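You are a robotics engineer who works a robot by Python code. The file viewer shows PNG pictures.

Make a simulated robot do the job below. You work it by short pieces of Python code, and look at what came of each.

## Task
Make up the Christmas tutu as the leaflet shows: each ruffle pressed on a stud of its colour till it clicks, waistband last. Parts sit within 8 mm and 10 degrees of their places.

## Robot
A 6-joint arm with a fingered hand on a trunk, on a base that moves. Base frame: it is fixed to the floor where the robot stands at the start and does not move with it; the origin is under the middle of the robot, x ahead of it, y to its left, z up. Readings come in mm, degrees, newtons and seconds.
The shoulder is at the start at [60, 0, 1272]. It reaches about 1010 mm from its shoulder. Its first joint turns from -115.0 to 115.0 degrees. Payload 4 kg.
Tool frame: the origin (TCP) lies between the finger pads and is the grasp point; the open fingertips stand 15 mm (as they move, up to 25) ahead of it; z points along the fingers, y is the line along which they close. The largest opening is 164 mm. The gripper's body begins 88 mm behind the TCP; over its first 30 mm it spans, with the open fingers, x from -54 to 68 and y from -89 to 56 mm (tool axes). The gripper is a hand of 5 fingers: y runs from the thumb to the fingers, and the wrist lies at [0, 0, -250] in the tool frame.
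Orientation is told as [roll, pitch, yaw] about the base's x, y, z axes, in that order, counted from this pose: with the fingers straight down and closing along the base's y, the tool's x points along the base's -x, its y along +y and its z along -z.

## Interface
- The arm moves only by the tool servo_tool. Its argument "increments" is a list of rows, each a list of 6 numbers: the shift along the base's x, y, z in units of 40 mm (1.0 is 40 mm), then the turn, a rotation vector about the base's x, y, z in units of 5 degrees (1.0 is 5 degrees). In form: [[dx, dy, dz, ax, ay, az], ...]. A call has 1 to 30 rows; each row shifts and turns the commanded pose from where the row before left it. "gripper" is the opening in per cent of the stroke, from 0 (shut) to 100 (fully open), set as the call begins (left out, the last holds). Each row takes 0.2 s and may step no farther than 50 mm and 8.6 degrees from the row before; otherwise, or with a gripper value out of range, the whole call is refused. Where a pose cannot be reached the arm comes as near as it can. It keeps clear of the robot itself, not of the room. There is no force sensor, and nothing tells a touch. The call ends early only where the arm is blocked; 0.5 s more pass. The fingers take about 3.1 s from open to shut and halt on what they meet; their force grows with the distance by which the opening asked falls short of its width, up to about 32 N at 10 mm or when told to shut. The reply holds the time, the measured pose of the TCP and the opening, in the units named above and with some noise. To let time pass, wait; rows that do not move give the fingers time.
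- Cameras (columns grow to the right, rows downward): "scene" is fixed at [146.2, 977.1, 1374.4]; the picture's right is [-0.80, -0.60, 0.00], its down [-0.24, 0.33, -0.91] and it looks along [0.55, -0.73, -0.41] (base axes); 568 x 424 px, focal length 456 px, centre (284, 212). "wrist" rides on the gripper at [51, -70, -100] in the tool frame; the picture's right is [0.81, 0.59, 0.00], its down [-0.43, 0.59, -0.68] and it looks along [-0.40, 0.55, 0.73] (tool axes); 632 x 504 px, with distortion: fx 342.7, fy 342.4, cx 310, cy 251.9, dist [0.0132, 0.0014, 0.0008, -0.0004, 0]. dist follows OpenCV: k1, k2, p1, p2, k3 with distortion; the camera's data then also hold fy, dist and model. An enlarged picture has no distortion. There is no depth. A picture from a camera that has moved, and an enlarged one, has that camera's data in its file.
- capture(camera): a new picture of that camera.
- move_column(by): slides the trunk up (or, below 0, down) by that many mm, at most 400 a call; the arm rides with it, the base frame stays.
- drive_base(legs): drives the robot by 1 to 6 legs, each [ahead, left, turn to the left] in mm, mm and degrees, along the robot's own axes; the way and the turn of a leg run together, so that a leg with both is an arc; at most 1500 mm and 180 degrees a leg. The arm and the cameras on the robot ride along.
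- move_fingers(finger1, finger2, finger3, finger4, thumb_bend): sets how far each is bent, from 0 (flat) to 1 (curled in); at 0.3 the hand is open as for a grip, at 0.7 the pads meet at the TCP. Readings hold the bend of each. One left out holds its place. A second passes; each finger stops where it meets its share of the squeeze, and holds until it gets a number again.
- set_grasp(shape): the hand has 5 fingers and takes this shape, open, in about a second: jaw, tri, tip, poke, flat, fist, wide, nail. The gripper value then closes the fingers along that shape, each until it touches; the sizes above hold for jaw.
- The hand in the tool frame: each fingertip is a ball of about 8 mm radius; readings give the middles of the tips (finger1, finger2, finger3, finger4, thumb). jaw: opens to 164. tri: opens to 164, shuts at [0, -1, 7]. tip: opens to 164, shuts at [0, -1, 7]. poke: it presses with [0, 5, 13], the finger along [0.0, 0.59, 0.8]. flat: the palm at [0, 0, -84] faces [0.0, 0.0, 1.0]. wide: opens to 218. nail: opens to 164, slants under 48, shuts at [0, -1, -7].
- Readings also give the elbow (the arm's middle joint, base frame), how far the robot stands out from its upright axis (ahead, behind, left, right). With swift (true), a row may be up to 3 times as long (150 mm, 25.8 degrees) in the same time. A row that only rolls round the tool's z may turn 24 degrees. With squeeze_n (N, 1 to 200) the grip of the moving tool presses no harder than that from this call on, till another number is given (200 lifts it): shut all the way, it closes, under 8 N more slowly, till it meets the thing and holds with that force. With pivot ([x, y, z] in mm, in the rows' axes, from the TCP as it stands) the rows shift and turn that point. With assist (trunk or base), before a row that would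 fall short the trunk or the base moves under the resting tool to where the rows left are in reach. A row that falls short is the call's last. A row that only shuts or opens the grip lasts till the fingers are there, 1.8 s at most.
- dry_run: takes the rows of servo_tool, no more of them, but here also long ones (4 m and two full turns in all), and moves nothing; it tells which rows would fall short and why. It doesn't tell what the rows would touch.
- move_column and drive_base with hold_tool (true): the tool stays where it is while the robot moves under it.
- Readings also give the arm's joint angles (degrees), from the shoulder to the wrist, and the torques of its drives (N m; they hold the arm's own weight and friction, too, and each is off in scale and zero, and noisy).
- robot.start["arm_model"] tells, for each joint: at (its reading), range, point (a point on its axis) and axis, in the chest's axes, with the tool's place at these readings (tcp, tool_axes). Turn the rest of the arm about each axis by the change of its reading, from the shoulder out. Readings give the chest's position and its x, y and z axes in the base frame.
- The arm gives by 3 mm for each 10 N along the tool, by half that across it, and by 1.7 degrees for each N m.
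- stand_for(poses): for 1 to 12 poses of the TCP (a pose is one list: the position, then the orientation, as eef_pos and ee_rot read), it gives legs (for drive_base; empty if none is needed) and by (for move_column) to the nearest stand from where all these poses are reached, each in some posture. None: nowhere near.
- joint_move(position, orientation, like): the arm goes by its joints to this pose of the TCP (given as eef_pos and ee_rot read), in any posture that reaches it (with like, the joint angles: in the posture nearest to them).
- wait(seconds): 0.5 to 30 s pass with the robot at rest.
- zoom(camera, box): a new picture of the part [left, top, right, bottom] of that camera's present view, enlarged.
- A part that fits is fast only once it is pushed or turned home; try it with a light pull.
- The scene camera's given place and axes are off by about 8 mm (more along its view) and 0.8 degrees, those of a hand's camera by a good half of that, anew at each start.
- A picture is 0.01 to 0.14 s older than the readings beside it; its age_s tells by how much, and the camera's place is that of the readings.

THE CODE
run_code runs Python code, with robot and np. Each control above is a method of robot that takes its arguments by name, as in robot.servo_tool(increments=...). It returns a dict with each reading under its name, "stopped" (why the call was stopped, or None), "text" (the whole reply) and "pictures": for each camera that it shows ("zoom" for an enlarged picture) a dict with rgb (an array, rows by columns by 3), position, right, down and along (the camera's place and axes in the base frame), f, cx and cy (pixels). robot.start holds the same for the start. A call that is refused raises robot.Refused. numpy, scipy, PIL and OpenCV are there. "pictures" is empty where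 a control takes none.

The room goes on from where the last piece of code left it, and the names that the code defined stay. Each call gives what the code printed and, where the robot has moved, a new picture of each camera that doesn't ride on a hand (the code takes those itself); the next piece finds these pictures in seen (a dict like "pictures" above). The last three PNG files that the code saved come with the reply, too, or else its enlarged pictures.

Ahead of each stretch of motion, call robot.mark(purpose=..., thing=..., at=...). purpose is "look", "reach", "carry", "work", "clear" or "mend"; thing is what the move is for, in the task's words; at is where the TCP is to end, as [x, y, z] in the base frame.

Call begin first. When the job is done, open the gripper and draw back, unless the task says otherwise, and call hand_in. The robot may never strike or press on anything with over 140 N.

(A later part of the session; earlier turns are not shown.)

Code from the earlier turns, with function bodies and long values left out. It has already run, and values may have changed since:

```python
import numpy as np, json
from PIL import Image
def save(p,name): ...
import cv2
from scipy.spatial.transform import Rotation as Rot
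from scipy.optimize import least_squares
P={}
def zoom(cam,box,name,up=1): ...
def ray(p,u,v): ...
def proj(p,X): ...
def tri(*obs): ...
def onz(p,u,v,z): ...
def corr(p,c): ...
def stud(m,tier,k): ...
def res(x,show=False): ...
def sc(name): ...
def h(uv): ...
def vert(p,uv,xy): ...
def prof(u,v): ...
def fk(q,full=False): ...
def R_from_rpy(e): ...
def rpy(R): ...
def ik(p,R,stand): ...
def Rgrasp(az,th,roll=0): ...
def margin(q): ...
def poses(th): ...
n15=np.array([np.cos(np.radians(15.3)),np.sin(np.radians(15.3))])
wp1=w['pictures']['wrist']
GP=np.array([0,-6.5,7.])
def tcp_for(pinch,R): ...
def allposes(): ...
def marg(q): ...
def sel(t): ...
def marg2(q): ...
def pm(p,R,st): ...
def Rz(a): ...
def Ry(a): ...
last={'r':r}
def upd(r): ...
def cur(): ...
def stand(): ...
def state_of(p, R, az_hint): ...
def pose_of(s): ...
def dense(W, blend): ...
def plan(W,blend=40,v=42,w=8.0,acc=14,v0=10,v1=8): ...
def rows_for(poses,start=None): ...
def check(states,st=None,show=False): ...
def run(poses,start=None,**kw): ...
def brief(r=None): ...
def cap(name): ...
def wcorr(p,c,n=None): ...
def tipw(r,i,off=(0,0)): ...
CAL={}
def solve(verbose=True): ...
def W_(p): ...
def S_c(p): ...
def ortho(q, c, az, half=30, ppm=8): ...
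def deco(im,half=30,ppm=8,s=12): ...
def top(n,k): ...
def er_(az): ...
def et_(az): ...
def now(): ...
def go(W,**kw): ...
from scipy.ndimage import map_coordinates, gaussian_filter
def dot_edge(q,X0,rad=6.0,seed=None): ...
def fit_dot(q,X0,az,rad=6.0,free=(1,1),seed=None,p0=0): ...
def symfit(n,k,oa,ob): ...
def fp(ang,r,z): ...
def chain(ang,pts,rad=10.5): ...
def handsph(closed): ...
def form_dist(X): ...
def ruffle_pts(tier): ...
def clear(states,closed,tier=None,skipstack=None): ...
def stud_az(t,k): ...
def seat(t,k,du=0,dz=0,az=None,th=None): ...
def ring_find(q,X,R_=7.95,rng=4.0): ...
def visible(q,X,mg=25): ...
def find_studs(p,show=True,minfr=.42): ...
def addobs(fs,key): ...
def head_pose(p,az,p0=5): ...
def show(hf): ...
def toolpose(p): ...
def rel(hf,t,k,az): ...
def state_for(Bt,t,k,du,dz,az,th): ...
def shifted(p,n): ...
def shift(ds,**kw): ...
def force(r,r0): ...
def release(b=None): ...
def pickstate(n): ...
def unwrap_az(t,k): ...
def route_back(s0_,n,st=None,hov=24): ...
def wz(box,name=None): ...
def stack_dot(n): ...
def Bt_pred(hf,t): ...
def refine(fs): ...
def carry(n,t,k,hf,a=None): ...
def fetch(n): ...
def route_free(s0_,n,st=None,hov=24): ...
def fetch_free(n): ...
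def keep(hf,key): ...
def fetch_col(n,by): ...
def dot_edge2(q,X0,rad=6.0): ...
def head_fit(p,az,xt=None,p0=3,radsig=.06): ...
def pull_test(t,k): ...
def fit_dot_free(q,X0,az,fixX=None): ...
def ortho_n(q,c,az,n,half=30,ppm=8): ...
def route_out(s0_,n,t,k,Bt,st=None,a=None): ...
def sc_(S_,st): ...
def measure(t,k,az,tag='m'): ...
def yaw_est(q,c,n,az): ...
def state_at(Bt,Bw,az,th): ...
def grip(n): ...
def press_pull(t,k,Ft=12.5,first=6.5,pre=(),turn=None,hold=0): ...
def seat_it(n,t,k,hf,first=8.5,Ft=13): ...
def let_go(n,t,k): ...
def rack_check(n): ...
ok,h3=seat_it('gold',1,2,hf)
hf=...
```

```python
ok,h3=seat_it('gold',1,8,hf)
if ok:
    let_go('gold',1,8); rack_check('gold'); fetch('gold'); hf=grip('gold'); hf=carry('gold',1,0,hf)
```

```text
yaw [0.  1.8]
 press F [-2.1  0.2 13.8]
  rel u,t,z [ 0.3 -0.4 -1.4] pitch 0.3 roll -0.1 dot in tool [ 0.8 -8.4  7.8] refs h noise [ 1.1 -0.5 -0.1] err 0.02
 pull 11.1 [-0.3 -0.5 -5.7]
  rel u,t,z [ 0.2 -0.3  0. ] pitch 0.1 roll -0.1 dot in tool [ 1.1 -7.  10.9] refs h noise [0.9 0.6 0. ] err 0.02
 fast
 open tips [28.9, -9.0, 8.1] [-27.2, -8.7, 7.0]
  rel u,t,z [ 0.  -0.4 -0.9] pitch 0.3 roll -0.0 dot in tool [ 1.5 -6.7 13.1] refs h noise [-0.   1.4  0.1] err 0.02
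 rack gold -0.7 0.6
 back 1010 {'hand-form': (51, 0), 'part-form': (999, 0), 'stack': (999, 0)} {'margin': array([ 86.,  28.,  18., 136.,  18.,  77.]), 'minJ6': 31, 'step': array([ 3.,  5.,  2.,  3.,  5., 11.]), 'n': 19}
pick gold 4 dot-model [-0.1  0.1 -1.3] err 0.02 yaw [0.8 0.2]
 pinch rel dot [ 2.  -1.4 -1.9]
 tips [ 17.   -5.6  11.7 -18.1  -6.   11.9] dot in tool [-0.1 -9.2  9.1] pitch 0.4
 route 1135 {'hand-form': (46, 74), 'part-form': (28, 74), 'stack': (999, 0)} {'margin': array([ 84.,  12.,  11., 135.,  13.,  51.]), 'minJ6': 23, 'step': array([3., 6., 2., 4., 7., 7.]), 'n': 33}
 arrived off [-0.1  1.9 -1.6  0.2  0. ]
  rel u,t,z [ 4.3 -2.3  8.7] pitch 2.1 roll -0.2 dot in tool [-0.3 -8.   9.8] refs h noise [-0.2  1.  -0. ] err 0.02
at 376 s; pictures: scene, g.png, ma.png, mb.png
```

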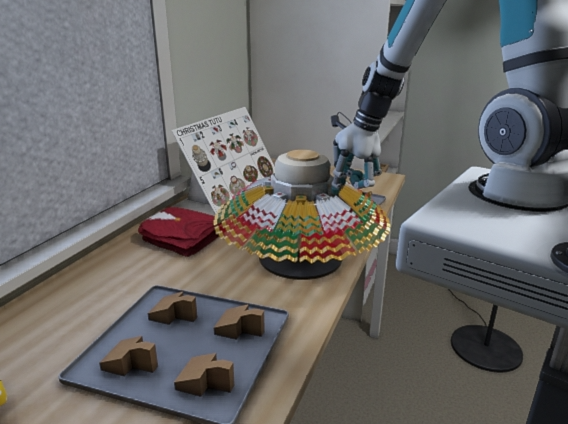

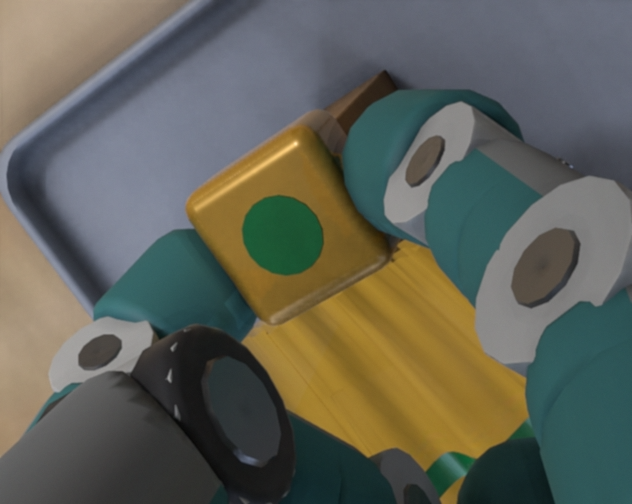

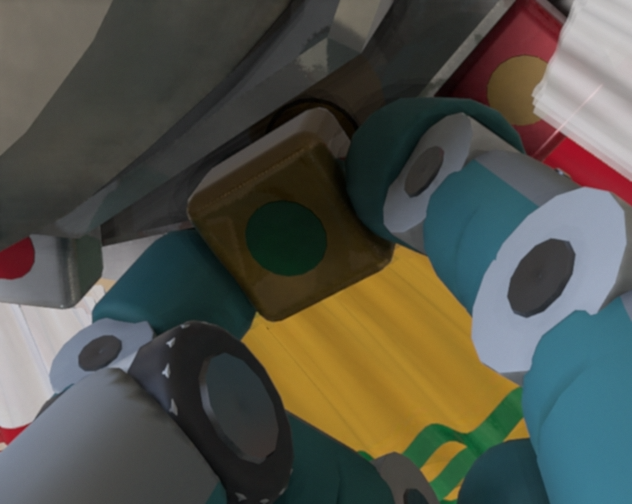

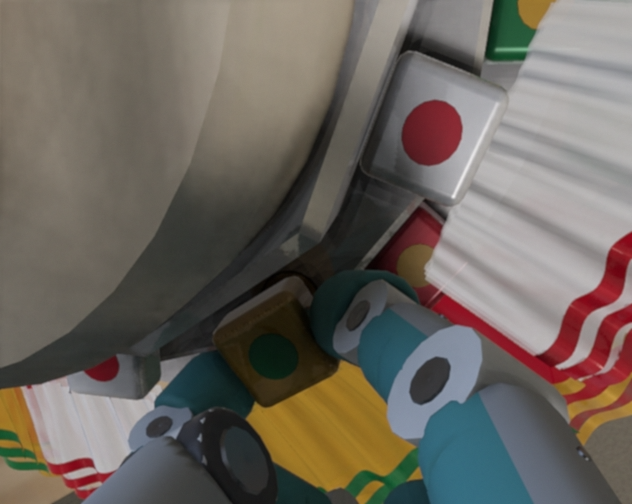

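```python
ok,h3=seat_it('gold',1,0,hf)
qw=W_(P['w1band']); qs=S_c(P['s0band'])
outer_w=[(79,400),(110,295),(200,238),(285,226),(400,252),(500,302),(700,497),(742,600),(748,680),(715,778),(640,825),(550,837),(440,822),(300,757),(180,640),(105,515)]
inner_w=[(98,400),(125,310),(210,260),(290,246),(400,272),(500,320),(600,398),(680,500),(725,600),(730,680),(700,760),(630,808),(545,822),(440,803),(310,742),(200,628),(123,510)]
bot_w=[(164,385),(190,500),(260,610),(360,700),(480,762),(590,783)]
outer_s=[(200,171),(330,178),(450,215),(550,268),(586,325),(560,385),(470,420),(360,441)]
bot_s=[(345,559),(410,552),(475,538)]
def resb(x):
    c=x[:2];zt_,ro,ri,zb=x[2:]
    f=lambda q,L_,z,r_:[np.linalg.norm(onz(q,*h(uv),z)[:2]-c)-r_ for uv in L_]
    return np.r_[f(qw,outer_w,zt_,ro),f(qw,inner_w,zt_,ri),f(qw,bot_w,zb,ri),np.array(f(qs,outer_s,zt_,ro))*.6,np.array(f(qs,bot_s,zb,ro))*.6]
fb=least_squares(resb,[835,-270,812,75,71,788]); print(fb.x,fb.fun.round(1))
kn,rr=tri((qw,*h((583,322))),(qs,*h((602,372)))); print('knot top',kn,rr,np.linalg.norm(kn[:2]-fb.x[:2]),np.degrees(np.arctan2(*(kn[:2]-fb.x[:2])[::-1]))%360)
Image.fromarray(ortho(qw,np.r_[fb.x[:3]],195,half=120,ppm=4)).save('o.png')
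```

```text
yaw [-1.2  0.2]
 press F [0.4 1.9 7.8]
 more 2.4 [-1.1  3.  15.7]
  rel u,t,z [ 0.1 -0.1 -1. ] pitch 0.8 roll -0.5 dot in tool [-0.4 -9.8  7.5] refs h noise [ 1.4  0.9 -0.2] err 0.02
 pull 11.9 [-0.1  0.1 -5.7]
  rel u,t,z [-0.1 -0.3 -0.7] pitch 1.1 roll -0.7 dot in tool [-0.8 -8.1 11. ] refs h noise [ 0.3  0.7 -0.1] err 0.02
 fast
[ 848.8 -276.3  808.4   84.    78.6  781.3] [-0.8 -0.7 -1.2 -0.5 -0.7 -1.   0.3 -0.2 -0.8  0.1 -0.9 -1.1  1.   2.9  0.  -0.9  0.4  0.9 -0.4  0.6 -0.2  0.   0.3 -0.   0.5 -0.1 -0.3 -1.1 -0.8 -0.6  1.
 -2.9 -0.9  0.2  0.7  1.   0.8  0.4  0.3 -0.6  2.1 -0.1  0.3  0.8  2.   0.4 -0.2 -0.1  1.   1.9]
knot top [ 753.7 -285.3  812.7] [0.4, 0.4] 95.5132082876563 185.41044293783597
at 379 s; pictures: scene, ma.png, mb.png, o.png
```

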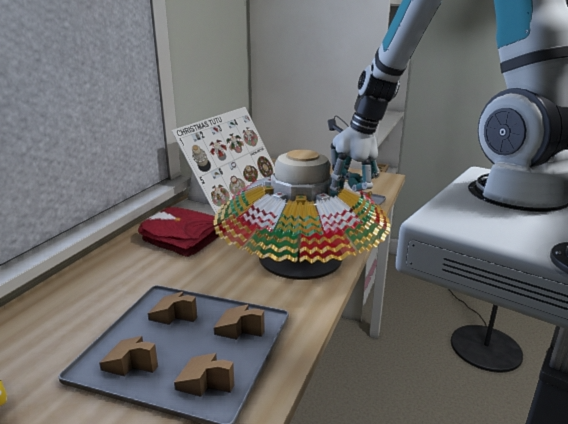

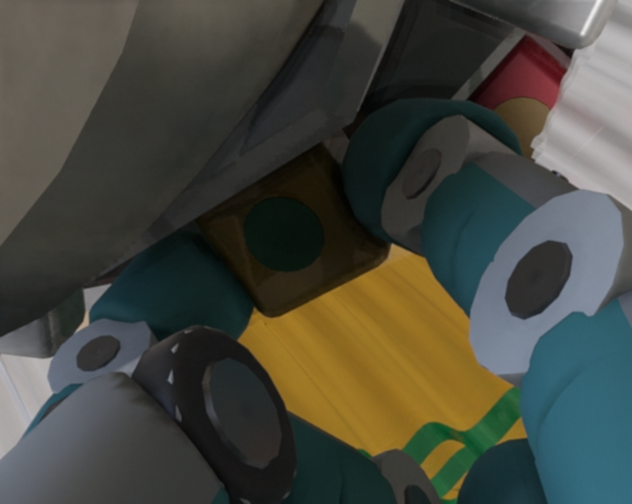

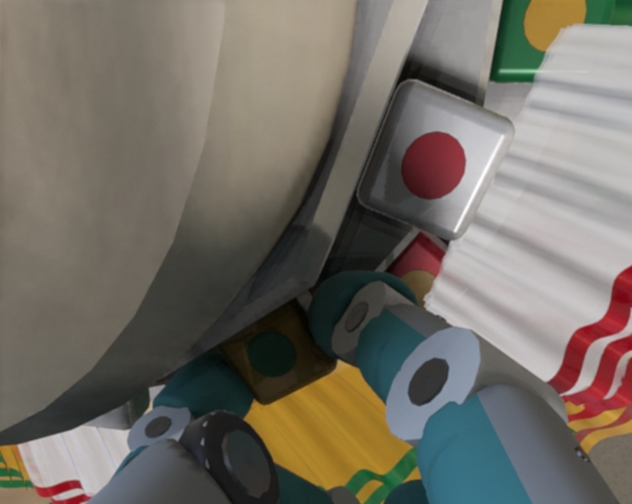

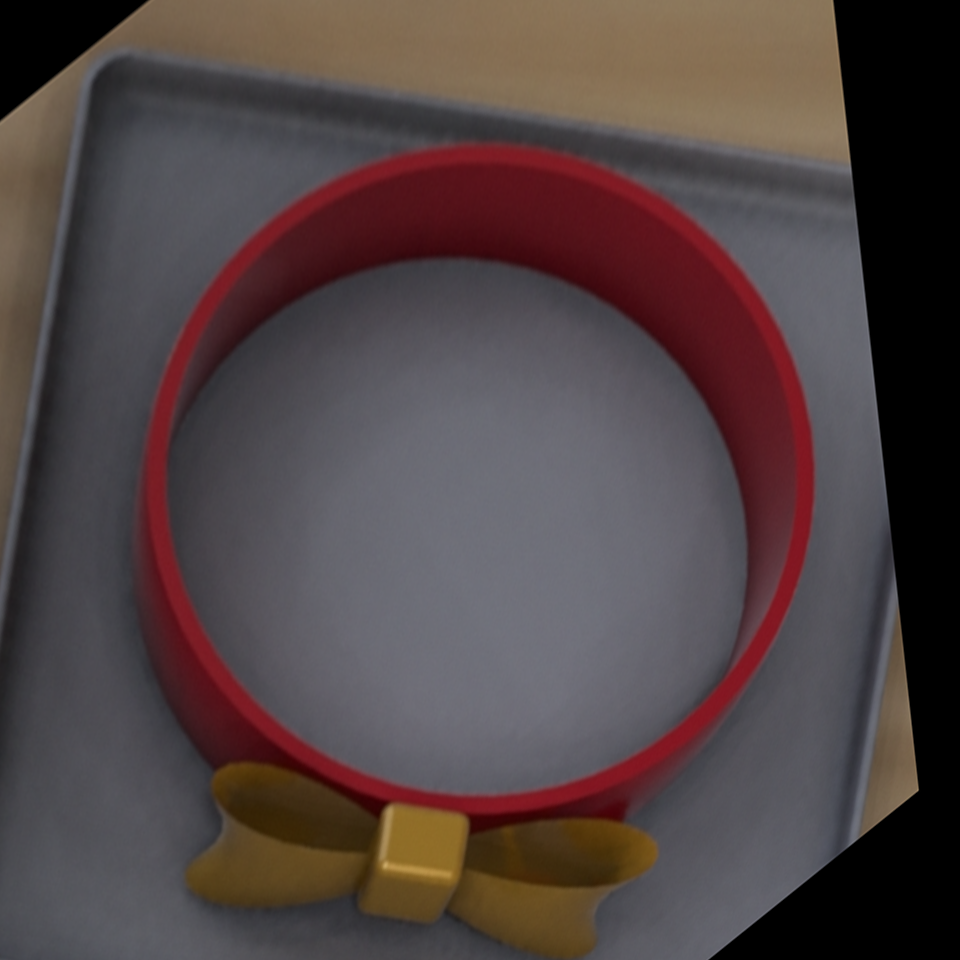

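```python
def joint_rz(p,r_,ang,uv,off):
    q=S_c(p); o,d=ray(q,*h(uv)); R=R_from_rpy(r_['ee_rot']); o=R.T@(o-np.array(r_['eef_pos'])); d=R.T@d
    e=er_(ang); nn=et_(ang); sg=np.sign(o@nn); X=o+d*(sg*off-o@nn)/(d@nn); return round(X@e,1),round(X[2],1)
for ang,L_ in((-18,[((732,372),0),((814,537),10),((837,654),9),((845,718),0)]),(126,[((418,372),0),((328,534),10),((277,651),9),((238,715),0)])):
    print([joint_rz(P['s0hand'],robot.start,ang,uv,o) for uv,o in L_])
# form profile with the present calibration
p=S_c(P['s0form']); c=CAL['m'][:2]
for a_,b_ in[((210,40),(363,47)),((170,60),(402,65)),((155,88),(417,92)),((155,140),(416,143)),((136,143),(432,153))]: print(prof(*a_),prof(*b_))
print('wall top corner',[ (round(np.linalg.norm(onz(p,*uv,z)[:2]-c),1),z) for uv in[(231,197),(327,200)] for z in(1003,1005,1007)])
print(CAL['m'])
```

```text
[(np.float64(47.0), np.float64(-87.8)), (np.float64(75.2), np.float64(-45.3)), (np.float64(86.7), np.float64(-13.7)), (np.float64(92.5), np.float64(5.1))]
[(np.float64(45.5), np.float64(-87.5)), (np.float64(74.8), np.float64(-45.4)), (np.float64(86.2), np.float64(-13.6)), (np.float64(90.8), np.float64(5.4))]
(np.float64(38.4), np.float64(1062.9)) (np.float64(39.2), np.float64(1060.7))
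(np.float64(58.6), np.float64(1052.6)) (np.float64(59.2), np.float64(1052.2))
(np.float64(66.3), np.float64(1037.8)) (np.float64(67.4), np.float64(1038.3))
(np.float64(66.4), np.float64(1009.8)) (np.float64(68.2), np.float64(1011.0))
(np.float64(76.2), np.float64(1008.4)) (np.float64(76.6), np.float64(1006.1))
wall top corner [(np.float64(71.5), 1003), (np.float64(76.4), 1005), (np.float64(81.4), 1007), (np.float64(71.8), 1003), (np.float64(76.8), 1005), (np.float64(81.9), 1007)]
[731.  108.8 103.8 938.9  85.9 969.4 177.2]
at 379 s; pictures: none, as the robot has not moved
```

```python
w1=W_(wp1)
print('leaflet foot',[onz(w1,u,v,783) for u,v in[(168,290),(0,205)]],'lamp',onz(S_c(robot.start['pictures']['scene']),487,347,15))
C_b=np.array([848.5,-276.5]); bow=185.4
az_b=(bow-180+198)+90-360   # state azimuth with finger 4 over the bow
print(az_b,(Rgrasp(az_b,0)@er_(198)),er_(bow))
def st_tcp(p,az,th=0): R=Rgrasp(az,th); return np.r_[np.array(p)+R@GP,az,th]
s=now(); dxy=np.array([70,-190]); st1=stand(); st2=(st1[0]+dxy[0],st1[1]+dxy[1],st1[2],st1[3])
a=s[3]; Wb=[s+np.r_[er_(a)*7+[0,0,30],0,0],np.r_[s[:2]+er_(a)[:2]*22+[10,-25],1075,a+10,12],st_tcp([*(C_b-dxy),1070],az_b)]
D=plan([s]+Wb,blend=[15,55],v=15,w=3); print(clear([x for x in D if np.linalg.norm(x[:3]-s[:3])>60],False),check(D))
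cf=CAL['m'][:2]
D=plan([st_tcp([*C_b,1070],az_b),st_tcp([*C_b,805],az_b)],v=15); print(check(D,st2))
D=plan([st_tcp([*C_b,805],az_b),st_tcp([*C_b,1000],az_b),st_tcp([*(C_b*.6+cf*.4),1130],az_b),st_tcp([*cf,1130],az_b+10),st_tcp([*cf,1005],az_b+10)],v=15); print(check(D,st2),568-np.array(st2[:2])@n15)
```

```text
leaflet foot [array([1077.8,   69.5,  783. ]), array([1133.2, -266.8,  783. ])] lamp [ 379.1 -851.3   15. ]
-66.60000000000002 [-1.  -0.1  0. ] [-1.  -0.1  0. ]
{'hand-form': (37, 0), 'part-form': (999, 0), 'stack': (999, 0)} {'margin': array([ 81.,  24.,  12., 137.,  20.,  55.]), 'minJ6': 24, 'step': array([1., 2., 2., 2., 3., 3.]), 'n': 37}
{'margin': array([ 82.,  56.,  64., 164.,  21., 135.]), 'minJ6': 39, 'step': array([0., 2., 1., 0., 2., 0.]), 'n': 19}
{'margin': array([ 82.,  23.,  23., 164.,  22., 105.]), 'minJ6': 39, 'step': array([2., 2., 2., 0., 2., 1.]), 'n': 51} 315.0944245614739
at 379 s; pictures: none, as the robot has not moved
```

```python
let_go('gold',1,0)
robot.mark(purpose='reach',thing='waistband',at=[848.5,-276.5,810.])
s=now(); a=s[3]; Wb=[s+np.r_[er_(a)*7+[0,0,30],0,0],np.r_[s[:2]+er_(a)[:2]*22+[10,-25],1075,a+10,12],st_tcp([*(C_b-dxy),1070],az_b)]
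go(Wb,blend=[15,55])
upd(robot.drive_base(legs=[[float(dxy[0]),float(dxy[1]),0]]))
r=upd(robot.set_grasp(shape='wide')); print(r['text'])
go([st_tcp([*C_b,900],az_b)],v=35); brief()
cap('wb1')
```

```text
open tips [30.8, -10.1, 9.4] [-29.6, -9.7, 8.8]
  rel u,t,z [ 0.1 -0.2 -1.5] pitch 0.6 roll -0.3 dot in tool [-1.  -7.8 13.1] refs h noise [-0.3  0.8  0. ] err 0.02
time: 386.9
eef_pos: [850.4, -279.3, 1070.4]
ee_rot: [0.1, 0.1, -156.6]
opening: 206.8
shape: wide
bend: [0.02, 0.07, 0.06, 0.04, 0.08]
fingertips: [[110.4, -36.5, -10.0], [67.4, 94.2, -8.3], [-67.7, 93.8, -8.2], [-111.0, -36.0, -10.3], [-1.2, -111.3, -7.9]]
joint angles: [30.2, 36.4, 0.0, 82.0, 0.1, 61.3, 36.5]
joint torques: [0.25, -22.41, 1.02, -9.44, 0.16, 0.19, 0.04]
elbow: [521.8, -91.5, 1482.1]
trunk travel left (down, up): [-748.0, 242.0]
robot x, y, heading: [255.3, 30.1, 0.0]
stands out: [708.0, 350.0, 308.0, 437.0]
chest position: [257.0, 30.1, 1219.4]
chest axes: [[1.0, 0.0032, -0.0016], [-0.0032, 1.0, 0.0003], [0.0016, -0.0003, 1.0]]
t 389.6 tcp [ 847.4 -275.   901.2] state [ 844.8 -269.   894.2  -66.6   -0.1] q [30.1 51.1 84.   0.1 44.6 36.7] chest [ 257.2   30.  1219.4]
 tips [113.0, -37.5, -11.2] [-113.2, -35.9, -10.5] bend [0.0, 0.03, 0.0, 0.0, 0.0] tq [0.02, -24.77, -7.75, 0.06, 0.14, 0.14]
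at 390 s; pictures: scene, ma.png, mb.png, wb1.png
```

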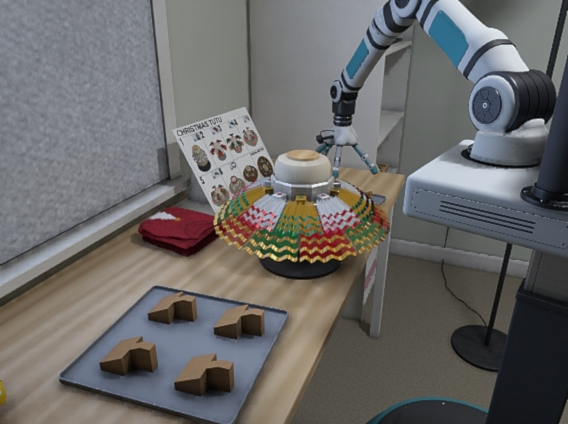

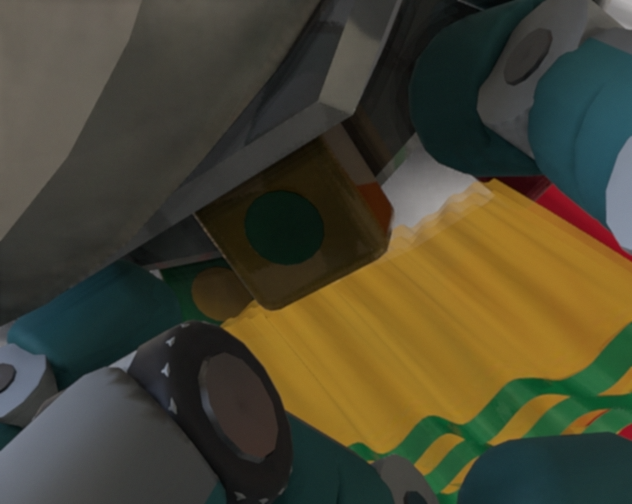

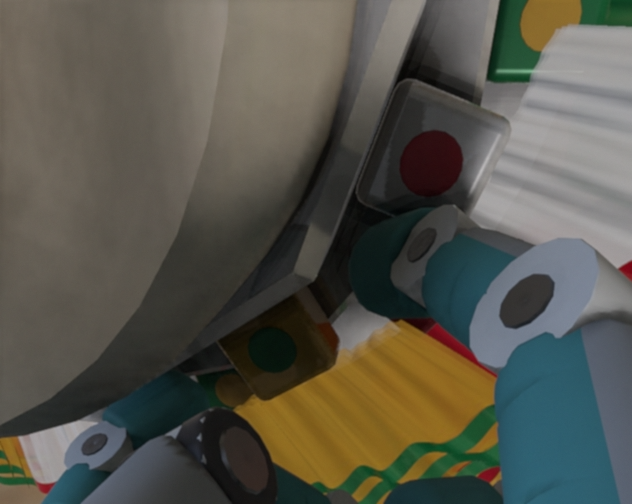

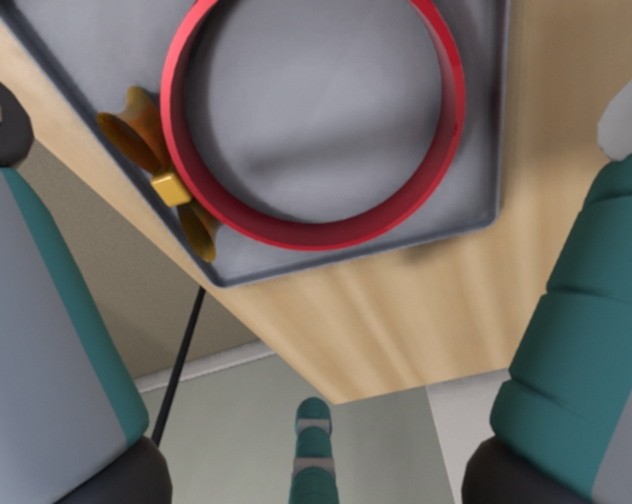

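```python
def red_edges(q,c,z,r0,r1,outer=True,angs=None):
    img=gaussian_filter(q['rgb'].astype(float),(.8,.8,0)); red=(img[...,0]-.5*(img[...,1]+img[...,2]))/(img.sum(-1)+20); gold=(img[...,1]-img[...,2])/(img.sum(-1)+20)
    sc=red-1.5*np.clip(gold,0,1); pts=[]; rr=np.arange(r0,r1,.1)
    for a in (np.arange(0,360,4) if angs is None else angs):
        X=np.r_[c,z]+np.outer(rr,er_(a))
        if ((X-q['position'])@q['along']).min()<20: continue
        uv=proj(q,X)
        if uv.min()<2 or uv[:,0].max()>q['rgb'].shape[1]-3 or uv[:,1].max()>q['rgb'].shape[0]-3: continue
        s=map_coordinates(sc,[uv[:,1],uv[:,0]],order=1)
        if s.max()<.2: continue
        idx=np.where(s>s.max()*.42)[0]; j=idx[-1] if outer else idx[0]
        if 0<j<len(rr)-1: pts.append((a,uv[j]))
    return pts
pz=zoom('wrist',[90,0,480,290],'wb2',2); q2=W_(pz)
E=[(q2,'top',[u for a,u in red_edges(q2,C_b,808,70,100) if not(140<a<230) and not(35<a<120)]),(q2,'bot',[u for a,u in red_edges(q2,C_b,783,60,95,False)]),
   (qw,'top',[u for a,u in red_edges(qw,C_b,808,70,100) if a<85 or a>275]),(qw,'bot',[u for a,u in red_edges(qw,C_b,783,60,95,False) if a<60 or a>290])]
def resb(x):
    c=x[:2];zt_,ro,ri,zb=x[2:]; o=[]
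    for q,k,U in E: o+=[np.linalg.norm(onz(q,*u,zt_ if k=='top' else zb)[:2]-c)-(ro if k=='top' else ri) for u in U]
    o+=[(np.linalg.norm(onz(qs,*h(uv),zt_)[:2]-c)-ro)*.5 for uv in outer_s]
    return np.array(o)
fb=least_squares(resb,[848,-276,808,83,78,783],loss='soft_l1',f_scale=.5); print(fb.x,[len(e[2]) for e in E],np.median(abs(fb.fun)))
im=ortho(q2,np.r_[fb.x[:3]],185.4,half=120,ppm=4).copy(); cv2.circle(im,(480,480),int(fb.x[3]*4),(0,255,255),1); cv2.line(im,(480,480),(480,959),(0,255,255),1); Image.fromarray(im).save('o.png')
```

```text
[ 847.8 -276.1  809.7   83.4   79.2  782.3] [31, 66, 42, 32] 0.18131601149893584
at 390 s; pictures: wb2.png, o.png
```

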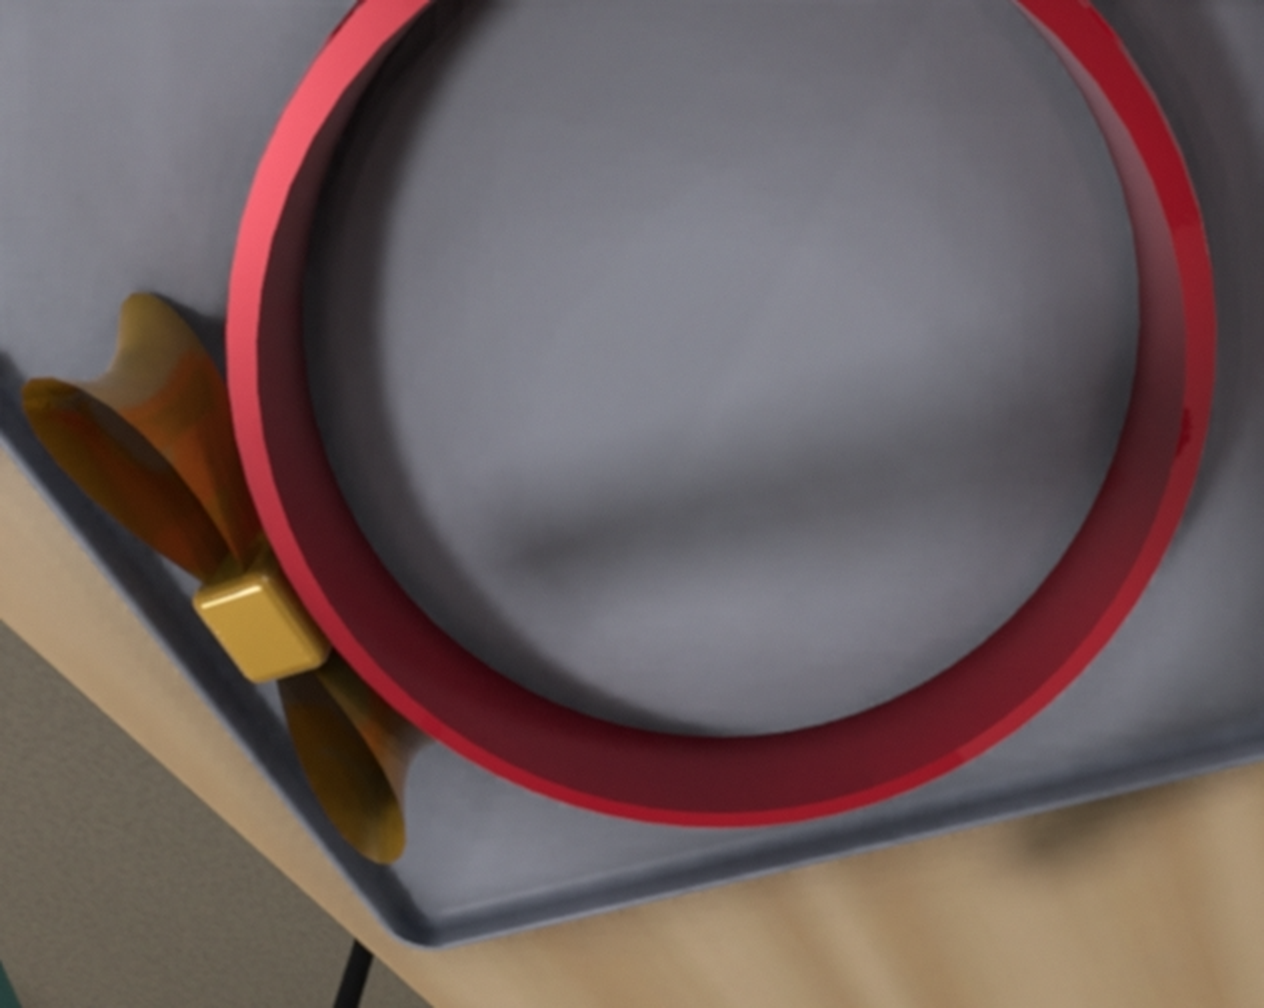

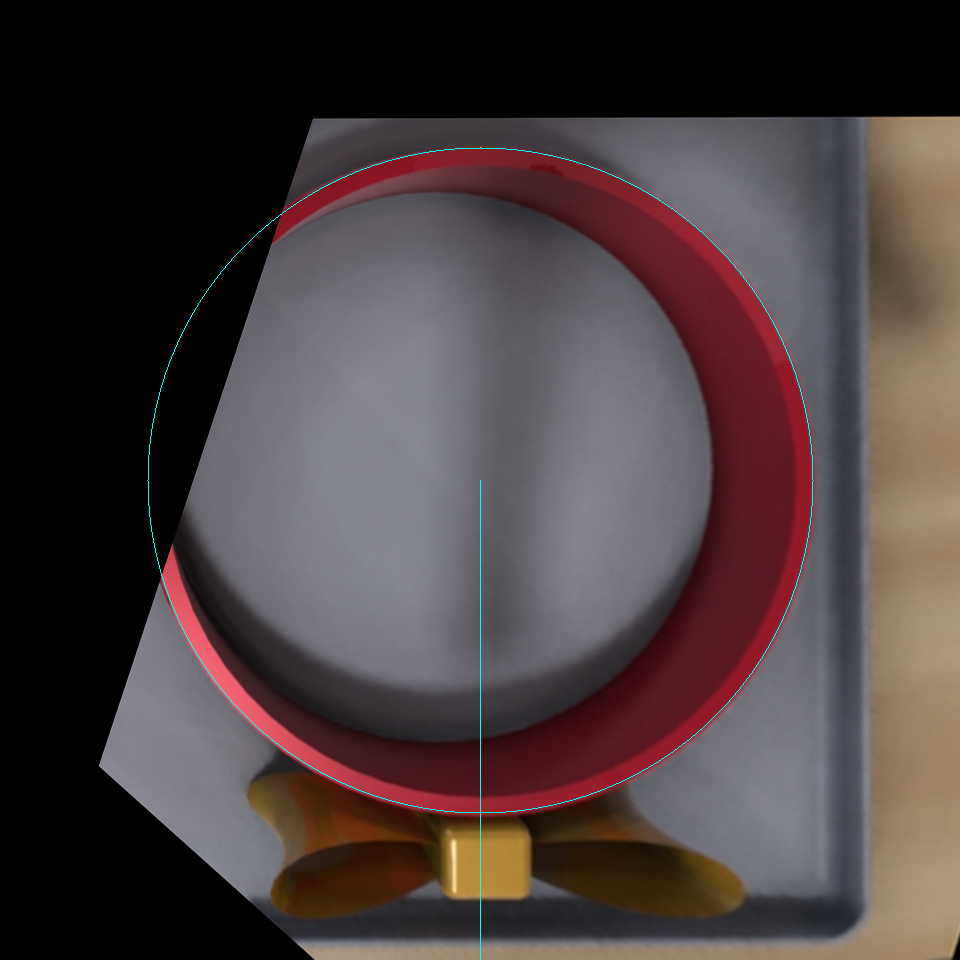

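```python
C_b=fb.x[:2].copy(); zt_b=fb.x[2]
pt,Rt=toolpose(pz); pm_=(pt+cur()[0])/2; sp=state_of(pm_,cur()[1],az_b); tg=st_tcp([*C_b,zt_b+.5],az_b)
S_=plan([sp,tg+[0,0,40,0,0],tg],blend=15,v=25,acc=8,v0=8,v1=4); run([pose_of(s) for s in S_],start=pose_of(sp),squeeze_n=14); brief(); last['pre']=now(); last['free']=last['r']
r=upd(robot.move_fingers(thumb_bend=.32,finger2=.32,finger3=.32)); print(r['text'])
cap('wb3')
```

```text
t 391.5 tcp [ 848.3 -275.8  810.6] state [ 845.7 -269.8  803.6  -66.6    0. ] q [30.  61.7 79.5  0.1 38.7 36.7] chest [ 257.3   29.9 1219.4]
 tips [113.0, -37.5, -11.2] [-113.2, -35.9, -10.5] bend [0.0, 0.03, 0.0, 0.0, 0.0] tq [0.69, -25.68, -6.83, 0.12, 0.1, 0.01]
time: 392.8
eef_pos: [847.9, -276.1, 810.5]
ee_rot: [0.0, 0.0, -156.6]
opening: 111.5
shape: fingers
bend: [0.0, 0.29, 0.28, 0.0, 0.25]
fingertips: [[113.0, -37.5, -11.2], [53.8, 74.1, 4.7], [-55.1, 75.2, 5.3], [-113.2, -35.9, -10.5], [0.8, -92.1, 5.0]]
joint angles: [30.1, 61.7, 0.0, 79.6, 0.1, 38.6, 36.7]
joint torques: [0.19, -25.26, 1.03, -7.29, 0.12, 0.27, 0.07]
elbow: [597.3, -134.4, 1354.1]
trunk travel left (down, up): [-748.0, 242.0]
robot x, y, heading: [255.3, 30.1, 0.0]
stands out: [695.0, 350.0, 308.0, 409.0]
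chest position: [257.3, 29.9, 1219.4]
chest axes: [[1.0, 0.0032, -0.0019], [-0.0032, 1.0, 0.0004], [0.0019, -0.0004, 1.0]]
at 393 s; pictures: scene, wb3.png
```

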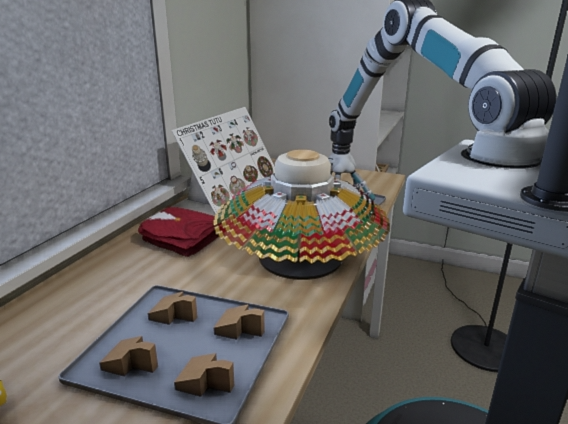

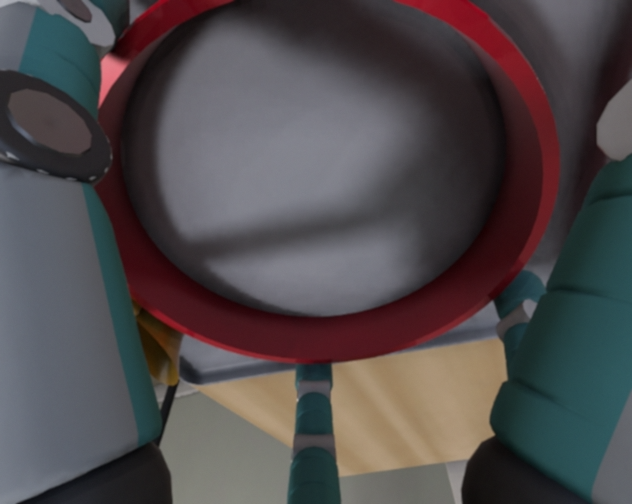

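```python
r=upd(robot.wait(seconds=0.8)); ft=np.array(r['fingertips']); print(ft,np.hypot(ft[:,0],ft[:,1]),r['bend'],r['eef_pos'],force(r,last['free']))
p=cap('wb4')
```

```text
[[ 113.   -37.5  -11.2]
 [  53.3   71.9    6.4]
 [ -53.5   73.5    6.4]
 [-113.2  -35.9  -10.5]
 [  -0.1  -89.9    6. ]] [119.1  89.5  90.9 118.8  89.9] [0.0, 0.3, 0.29, 0.0, 0.31] [848.1, -276.3, 810.9] [-0.3 -0.8  1.7]
at 394 s; pictures: scene, wb4.png
```

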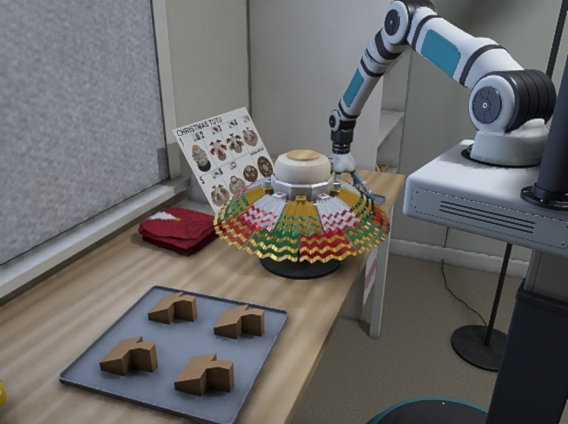

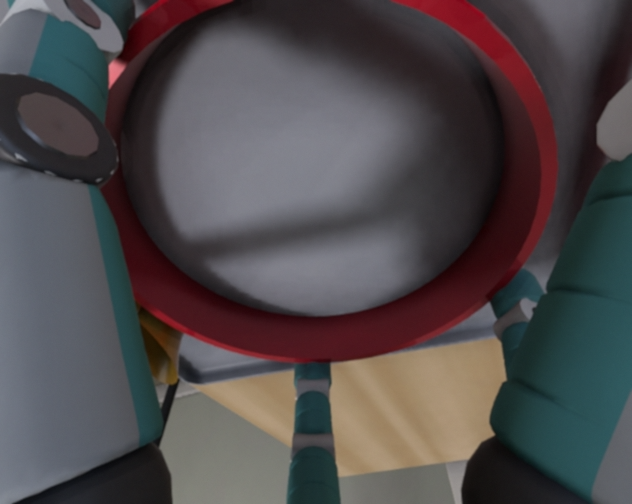

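```python
az_f=az_b+(stud_az(1,0)-185.6); cf=CAL['m'][:2]
robot.mark(purpose='carry',thing='waistband',at=[float(cf[0]),float(cf[1]),1012.])
go([st_tcp([*C_b,890],az_b)],v=25,v0=6,acc=8,v1=12); brief()
p=cap('wb5')
def ring_fit(p,angs_ex):
    q=W_(p); pt,Rt=toolpose(p); c0=pt[:2]; z0=pt[2]-1
    ok_=lambda a: all(abs((a-e+180)%360-180)>w for e,w in angs_ex)
    T_=[u for a,u in red_edges(q,c0,z0,74,94) if ok_(a)]; B_=[u for a,u in red_edges(q,c0,z0-27,66,90,False) if ok_(a)]
    DT=np.array([ray(q,*u)[1] for u in T_]); DB=np.array([ray(q,*u)[1] for u in B_]); o=q['position']
    def res(x):
        n=Rot.from_rotvec(np.radians([x[3],x[4],0])).apply([0,0,1.]); out=[]
        for D,c,r_ in((DT,x[:3],fb.x[3]),(DB,x[:3]-n*(fb.x[2]-fb.x[5]),fb.x[4])):
            Y=o+D*(((c-o)@n)/(D@n))[:,None]; out.append(np.linalg.norm(Y-c,axis=1)-r_)
        return np.r_[np.concatenate(out),x[3:]*.1]
    f=least_squares(res,np.r_[c0,z0,0,0],loss='soft_l1',f_scale=.3); return f.x,Rt.T@(f.x[:3]-pt),len(T_),len(B_),np.median(abs(f.fun))
def tool_dir(al): d=cur()[1]@er_(al); return np.degrees(np.arctan2(d[1],d[0]))
EX=lambda:[(tool_dir(-54),50),(tool_dir(-110),45),(tool_dir(198),40)]
print(ring_fit(P['wb4'],EX())); print(ring_fit(p,EX()))
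```

```text
t 395.2 tcp [ 846.  -275.6  890.4] state [ 843.4 -269.6  883.4  -66.6    0. ] q [30.1 52.3 83.8  0.1 43.8 36.6] chest [ 257.2   30.  1219.4]
 tips [113.0, -37.5, -11.2] [-113.2, -35.9, -10.5] bend [0.0, 0.31, 0.3, 0.0, 0.31] tq [0.07, -24.57, -7.88, 0.07, 0.12, 0.12]
(array([ 844.1, -272.4,  810.7,   -1. ,   -0.7]), array([-0.4, -3.4,  0.2]), 40, 40, np.float64(0.3011850802429876))
(array([ 846.3, -277.7,  886.6,   -0. ,    0.7]), array([0.3, 2. , 2.3]), 40, 37, np.float64(0.13776161669389353))
at 395 s; pictures: scene, wb5.png
```

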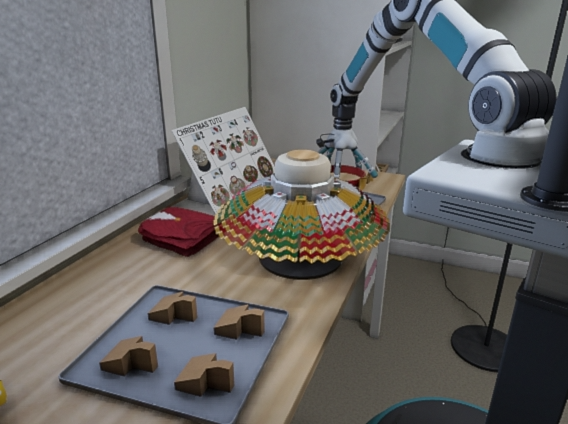

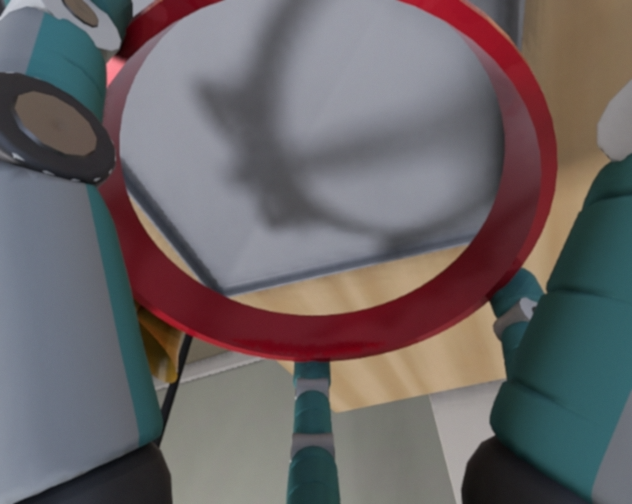

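```python
W=[st_tcp([*C_b,1010],az_b),st_tcp([*(C_b*.55+cf*.45),1135],az_b+4),st_tcp([*cf,1140],az_f),st_tcp([*cf,1048],az_f)]
S_=plan([now()]+W,blend=[60,60,35],v=36,v0=12,v1=5,acc=8)
m_=99
for s in plan([now()]+W,blend=[60,60,35],v=8):
    p_,R_=pose_of(s); A=np.radians(np.arange(0,360,10)); X=np.vstack([p_+np.c_[r_*np.cos(A),r_*np.sin(A),0*A-29] for r_ in(79,84)]); m_=min(m_,form_dist(X).min())
print(check(S_),m_); assert m_>7
go(W,blend=[60,60,35],v=36,v0=12,v1=5,acc=8); last['free']=last['r']; brief(); ft=np.array(last['r']['fingertips']); print(ft,np.hypot(ft[:,0],ft[:,1]))
cap('wb6'); zoom('scene',[255,115,355,215],'sb6',2)
```

```text
{'margin': array([ 82.,  22.,  24., 164.,  22., 104.]), 'minJ6': 45, 'step': array([5., 5., 4., 0., 4., 4.]), 'n': 21} 12.0
t 400.5 tcp [ 732.3  108.2 1047.8] state [ 728.8  113.7 1040.8  -57.2   -0.1] q [-10.3  12.  122.9   0.   45.   67.8] chest [ 255.4   32.3 1219.1]
 tips [113.0, -37.5, -11.2] [-113.2, -35.9, -10.5] bend [0.0, 0.31, 0.3, 0.0, 0.31] tq [0.32, -13.27, -8.02, 0.16, 0.24, 0.08]
[[ 113.   -37.5  -11.2]
 [  52.2   71.5    5.8]
 [ -53.5   73.5    6.4]
 [-113.2  -35.9  -10.5]
 [  -0.1  -90.6    6.1]] [119.1  88.5  90.9 118.8  90.6]
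at 400 s; pictures: scene, wb6.png, sb6.png
```

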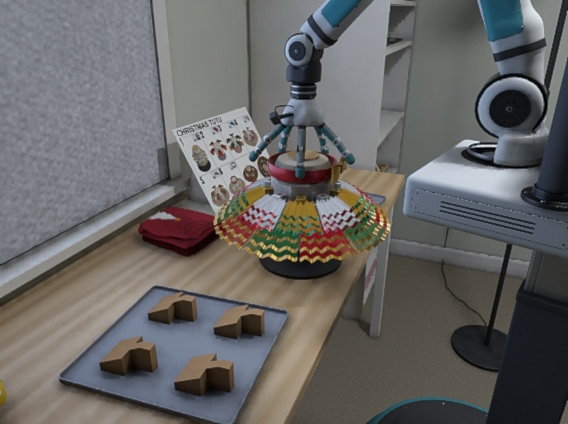

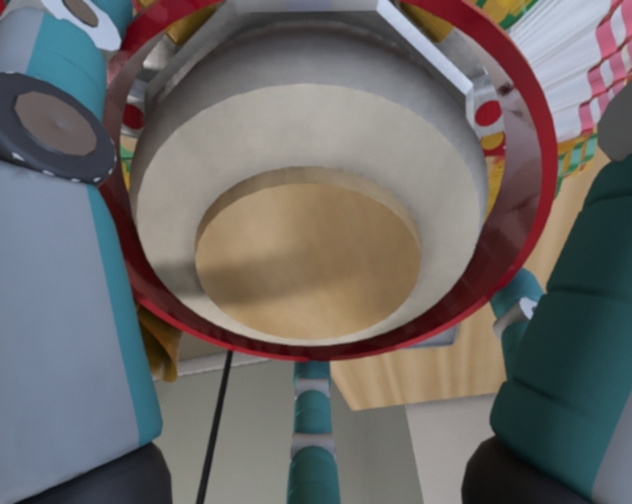

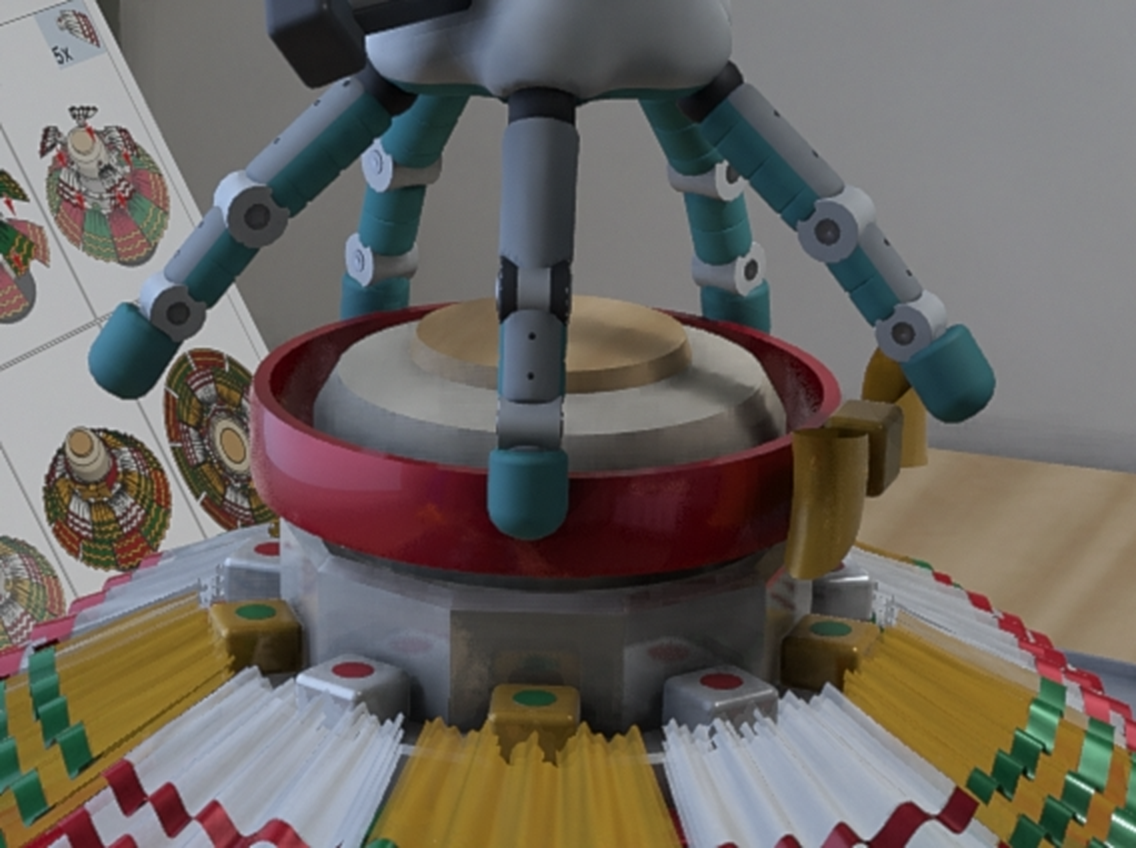

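```python
p=P['wb6']; q=W_(p); pt,Rt=toolpose(p); print('tool',pt,cur()[0])
im1=ortho(q,np.r_[cf,1061.5],195,half=60,ppm=6).copy(); cv2.circle(im1,(360,360),int(38.8*6),(0,255,255),1)
im2=ortho(q,np.r_[cf,pt[2]-1],195,half=90,ppm=4).copy(); cv2.circle(im2,(360,360),int(83.4*4),(0,255,255),1)
Image.fromarray(np.hstack([im1,im2])).save('o.png')
qs2=S_c(P['sb6']); im=cv2.resize(P['sb6']['rgb'],None,fx=2,fy=2,interpolation=cv2.INTER_CUBIC); A=np.radians(np.arange(0,360,3))
for r_,z,col in((83.4,1047,(0,255,255)),(83.4,1020.5,(0,255,255)),(38.8,1061.5,(0,255,0))):
    for u,v in proj(qs2,np.c_[cf[0]+r_*np.cos(A),cf[1]+r_*np.sin(A),0*A+z])*2+.5: cv2.circle(im,(int(round(u)),int(round(v))),1,col,-1)
Image.fromarray(im).save('o2.png')
```

```text
tool [ 733.4  108.2 1048.1] [ 732.3  108.2 1047.8]
at 400 s; pictures: o.png, o2.png
```

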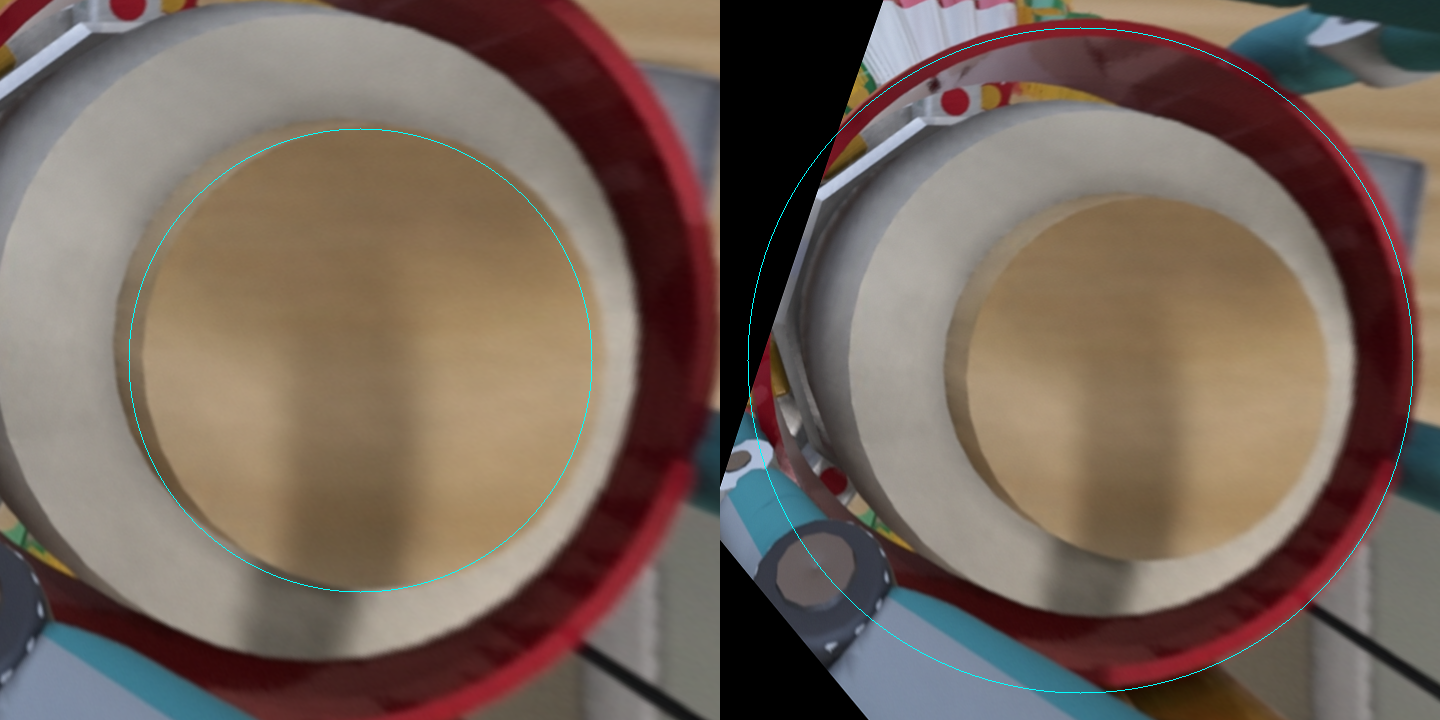

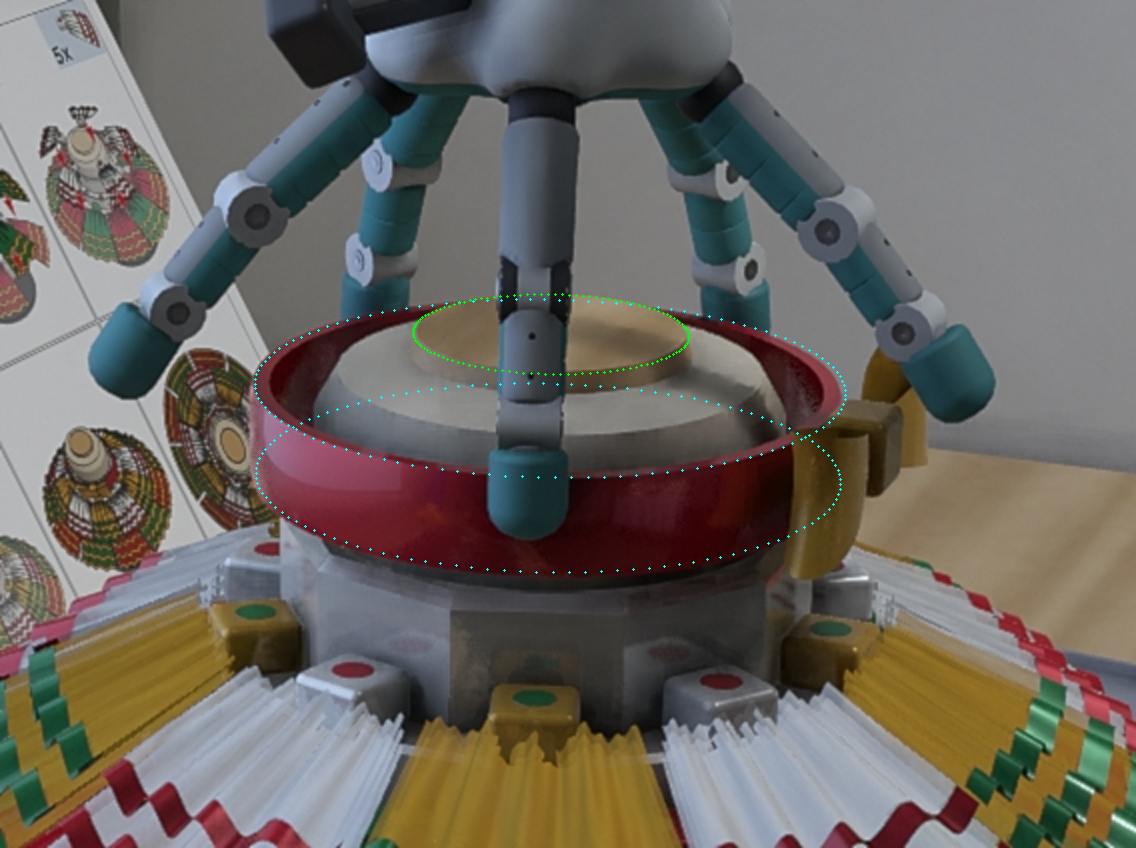

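```python
r0=last['free']
shift([[-.8,0,-3],[-.5,0,-6],[0,0,-7],[0,0,-7],[0,0,-6],[0,0,-3.5]]); print(force(last['r'],r0),last['r']['eef_pos'])
ft=np.array(last['r']['fingertips']); print(ft[[1,2,4]])
zoom('scene',[255,125,355,215],'sb7',2); cap('wb7')
```

```text
[ 0.3  0.5 -0.8] [730.6, 108.7, 1014.7]
[[ 52.2  71.5   5.8]
 [-53.5  73.5   6.4]
 [ -0.1 -90.6   6.1]]
at 402 s; pictures: scene, sb7.png, wb7.png
```

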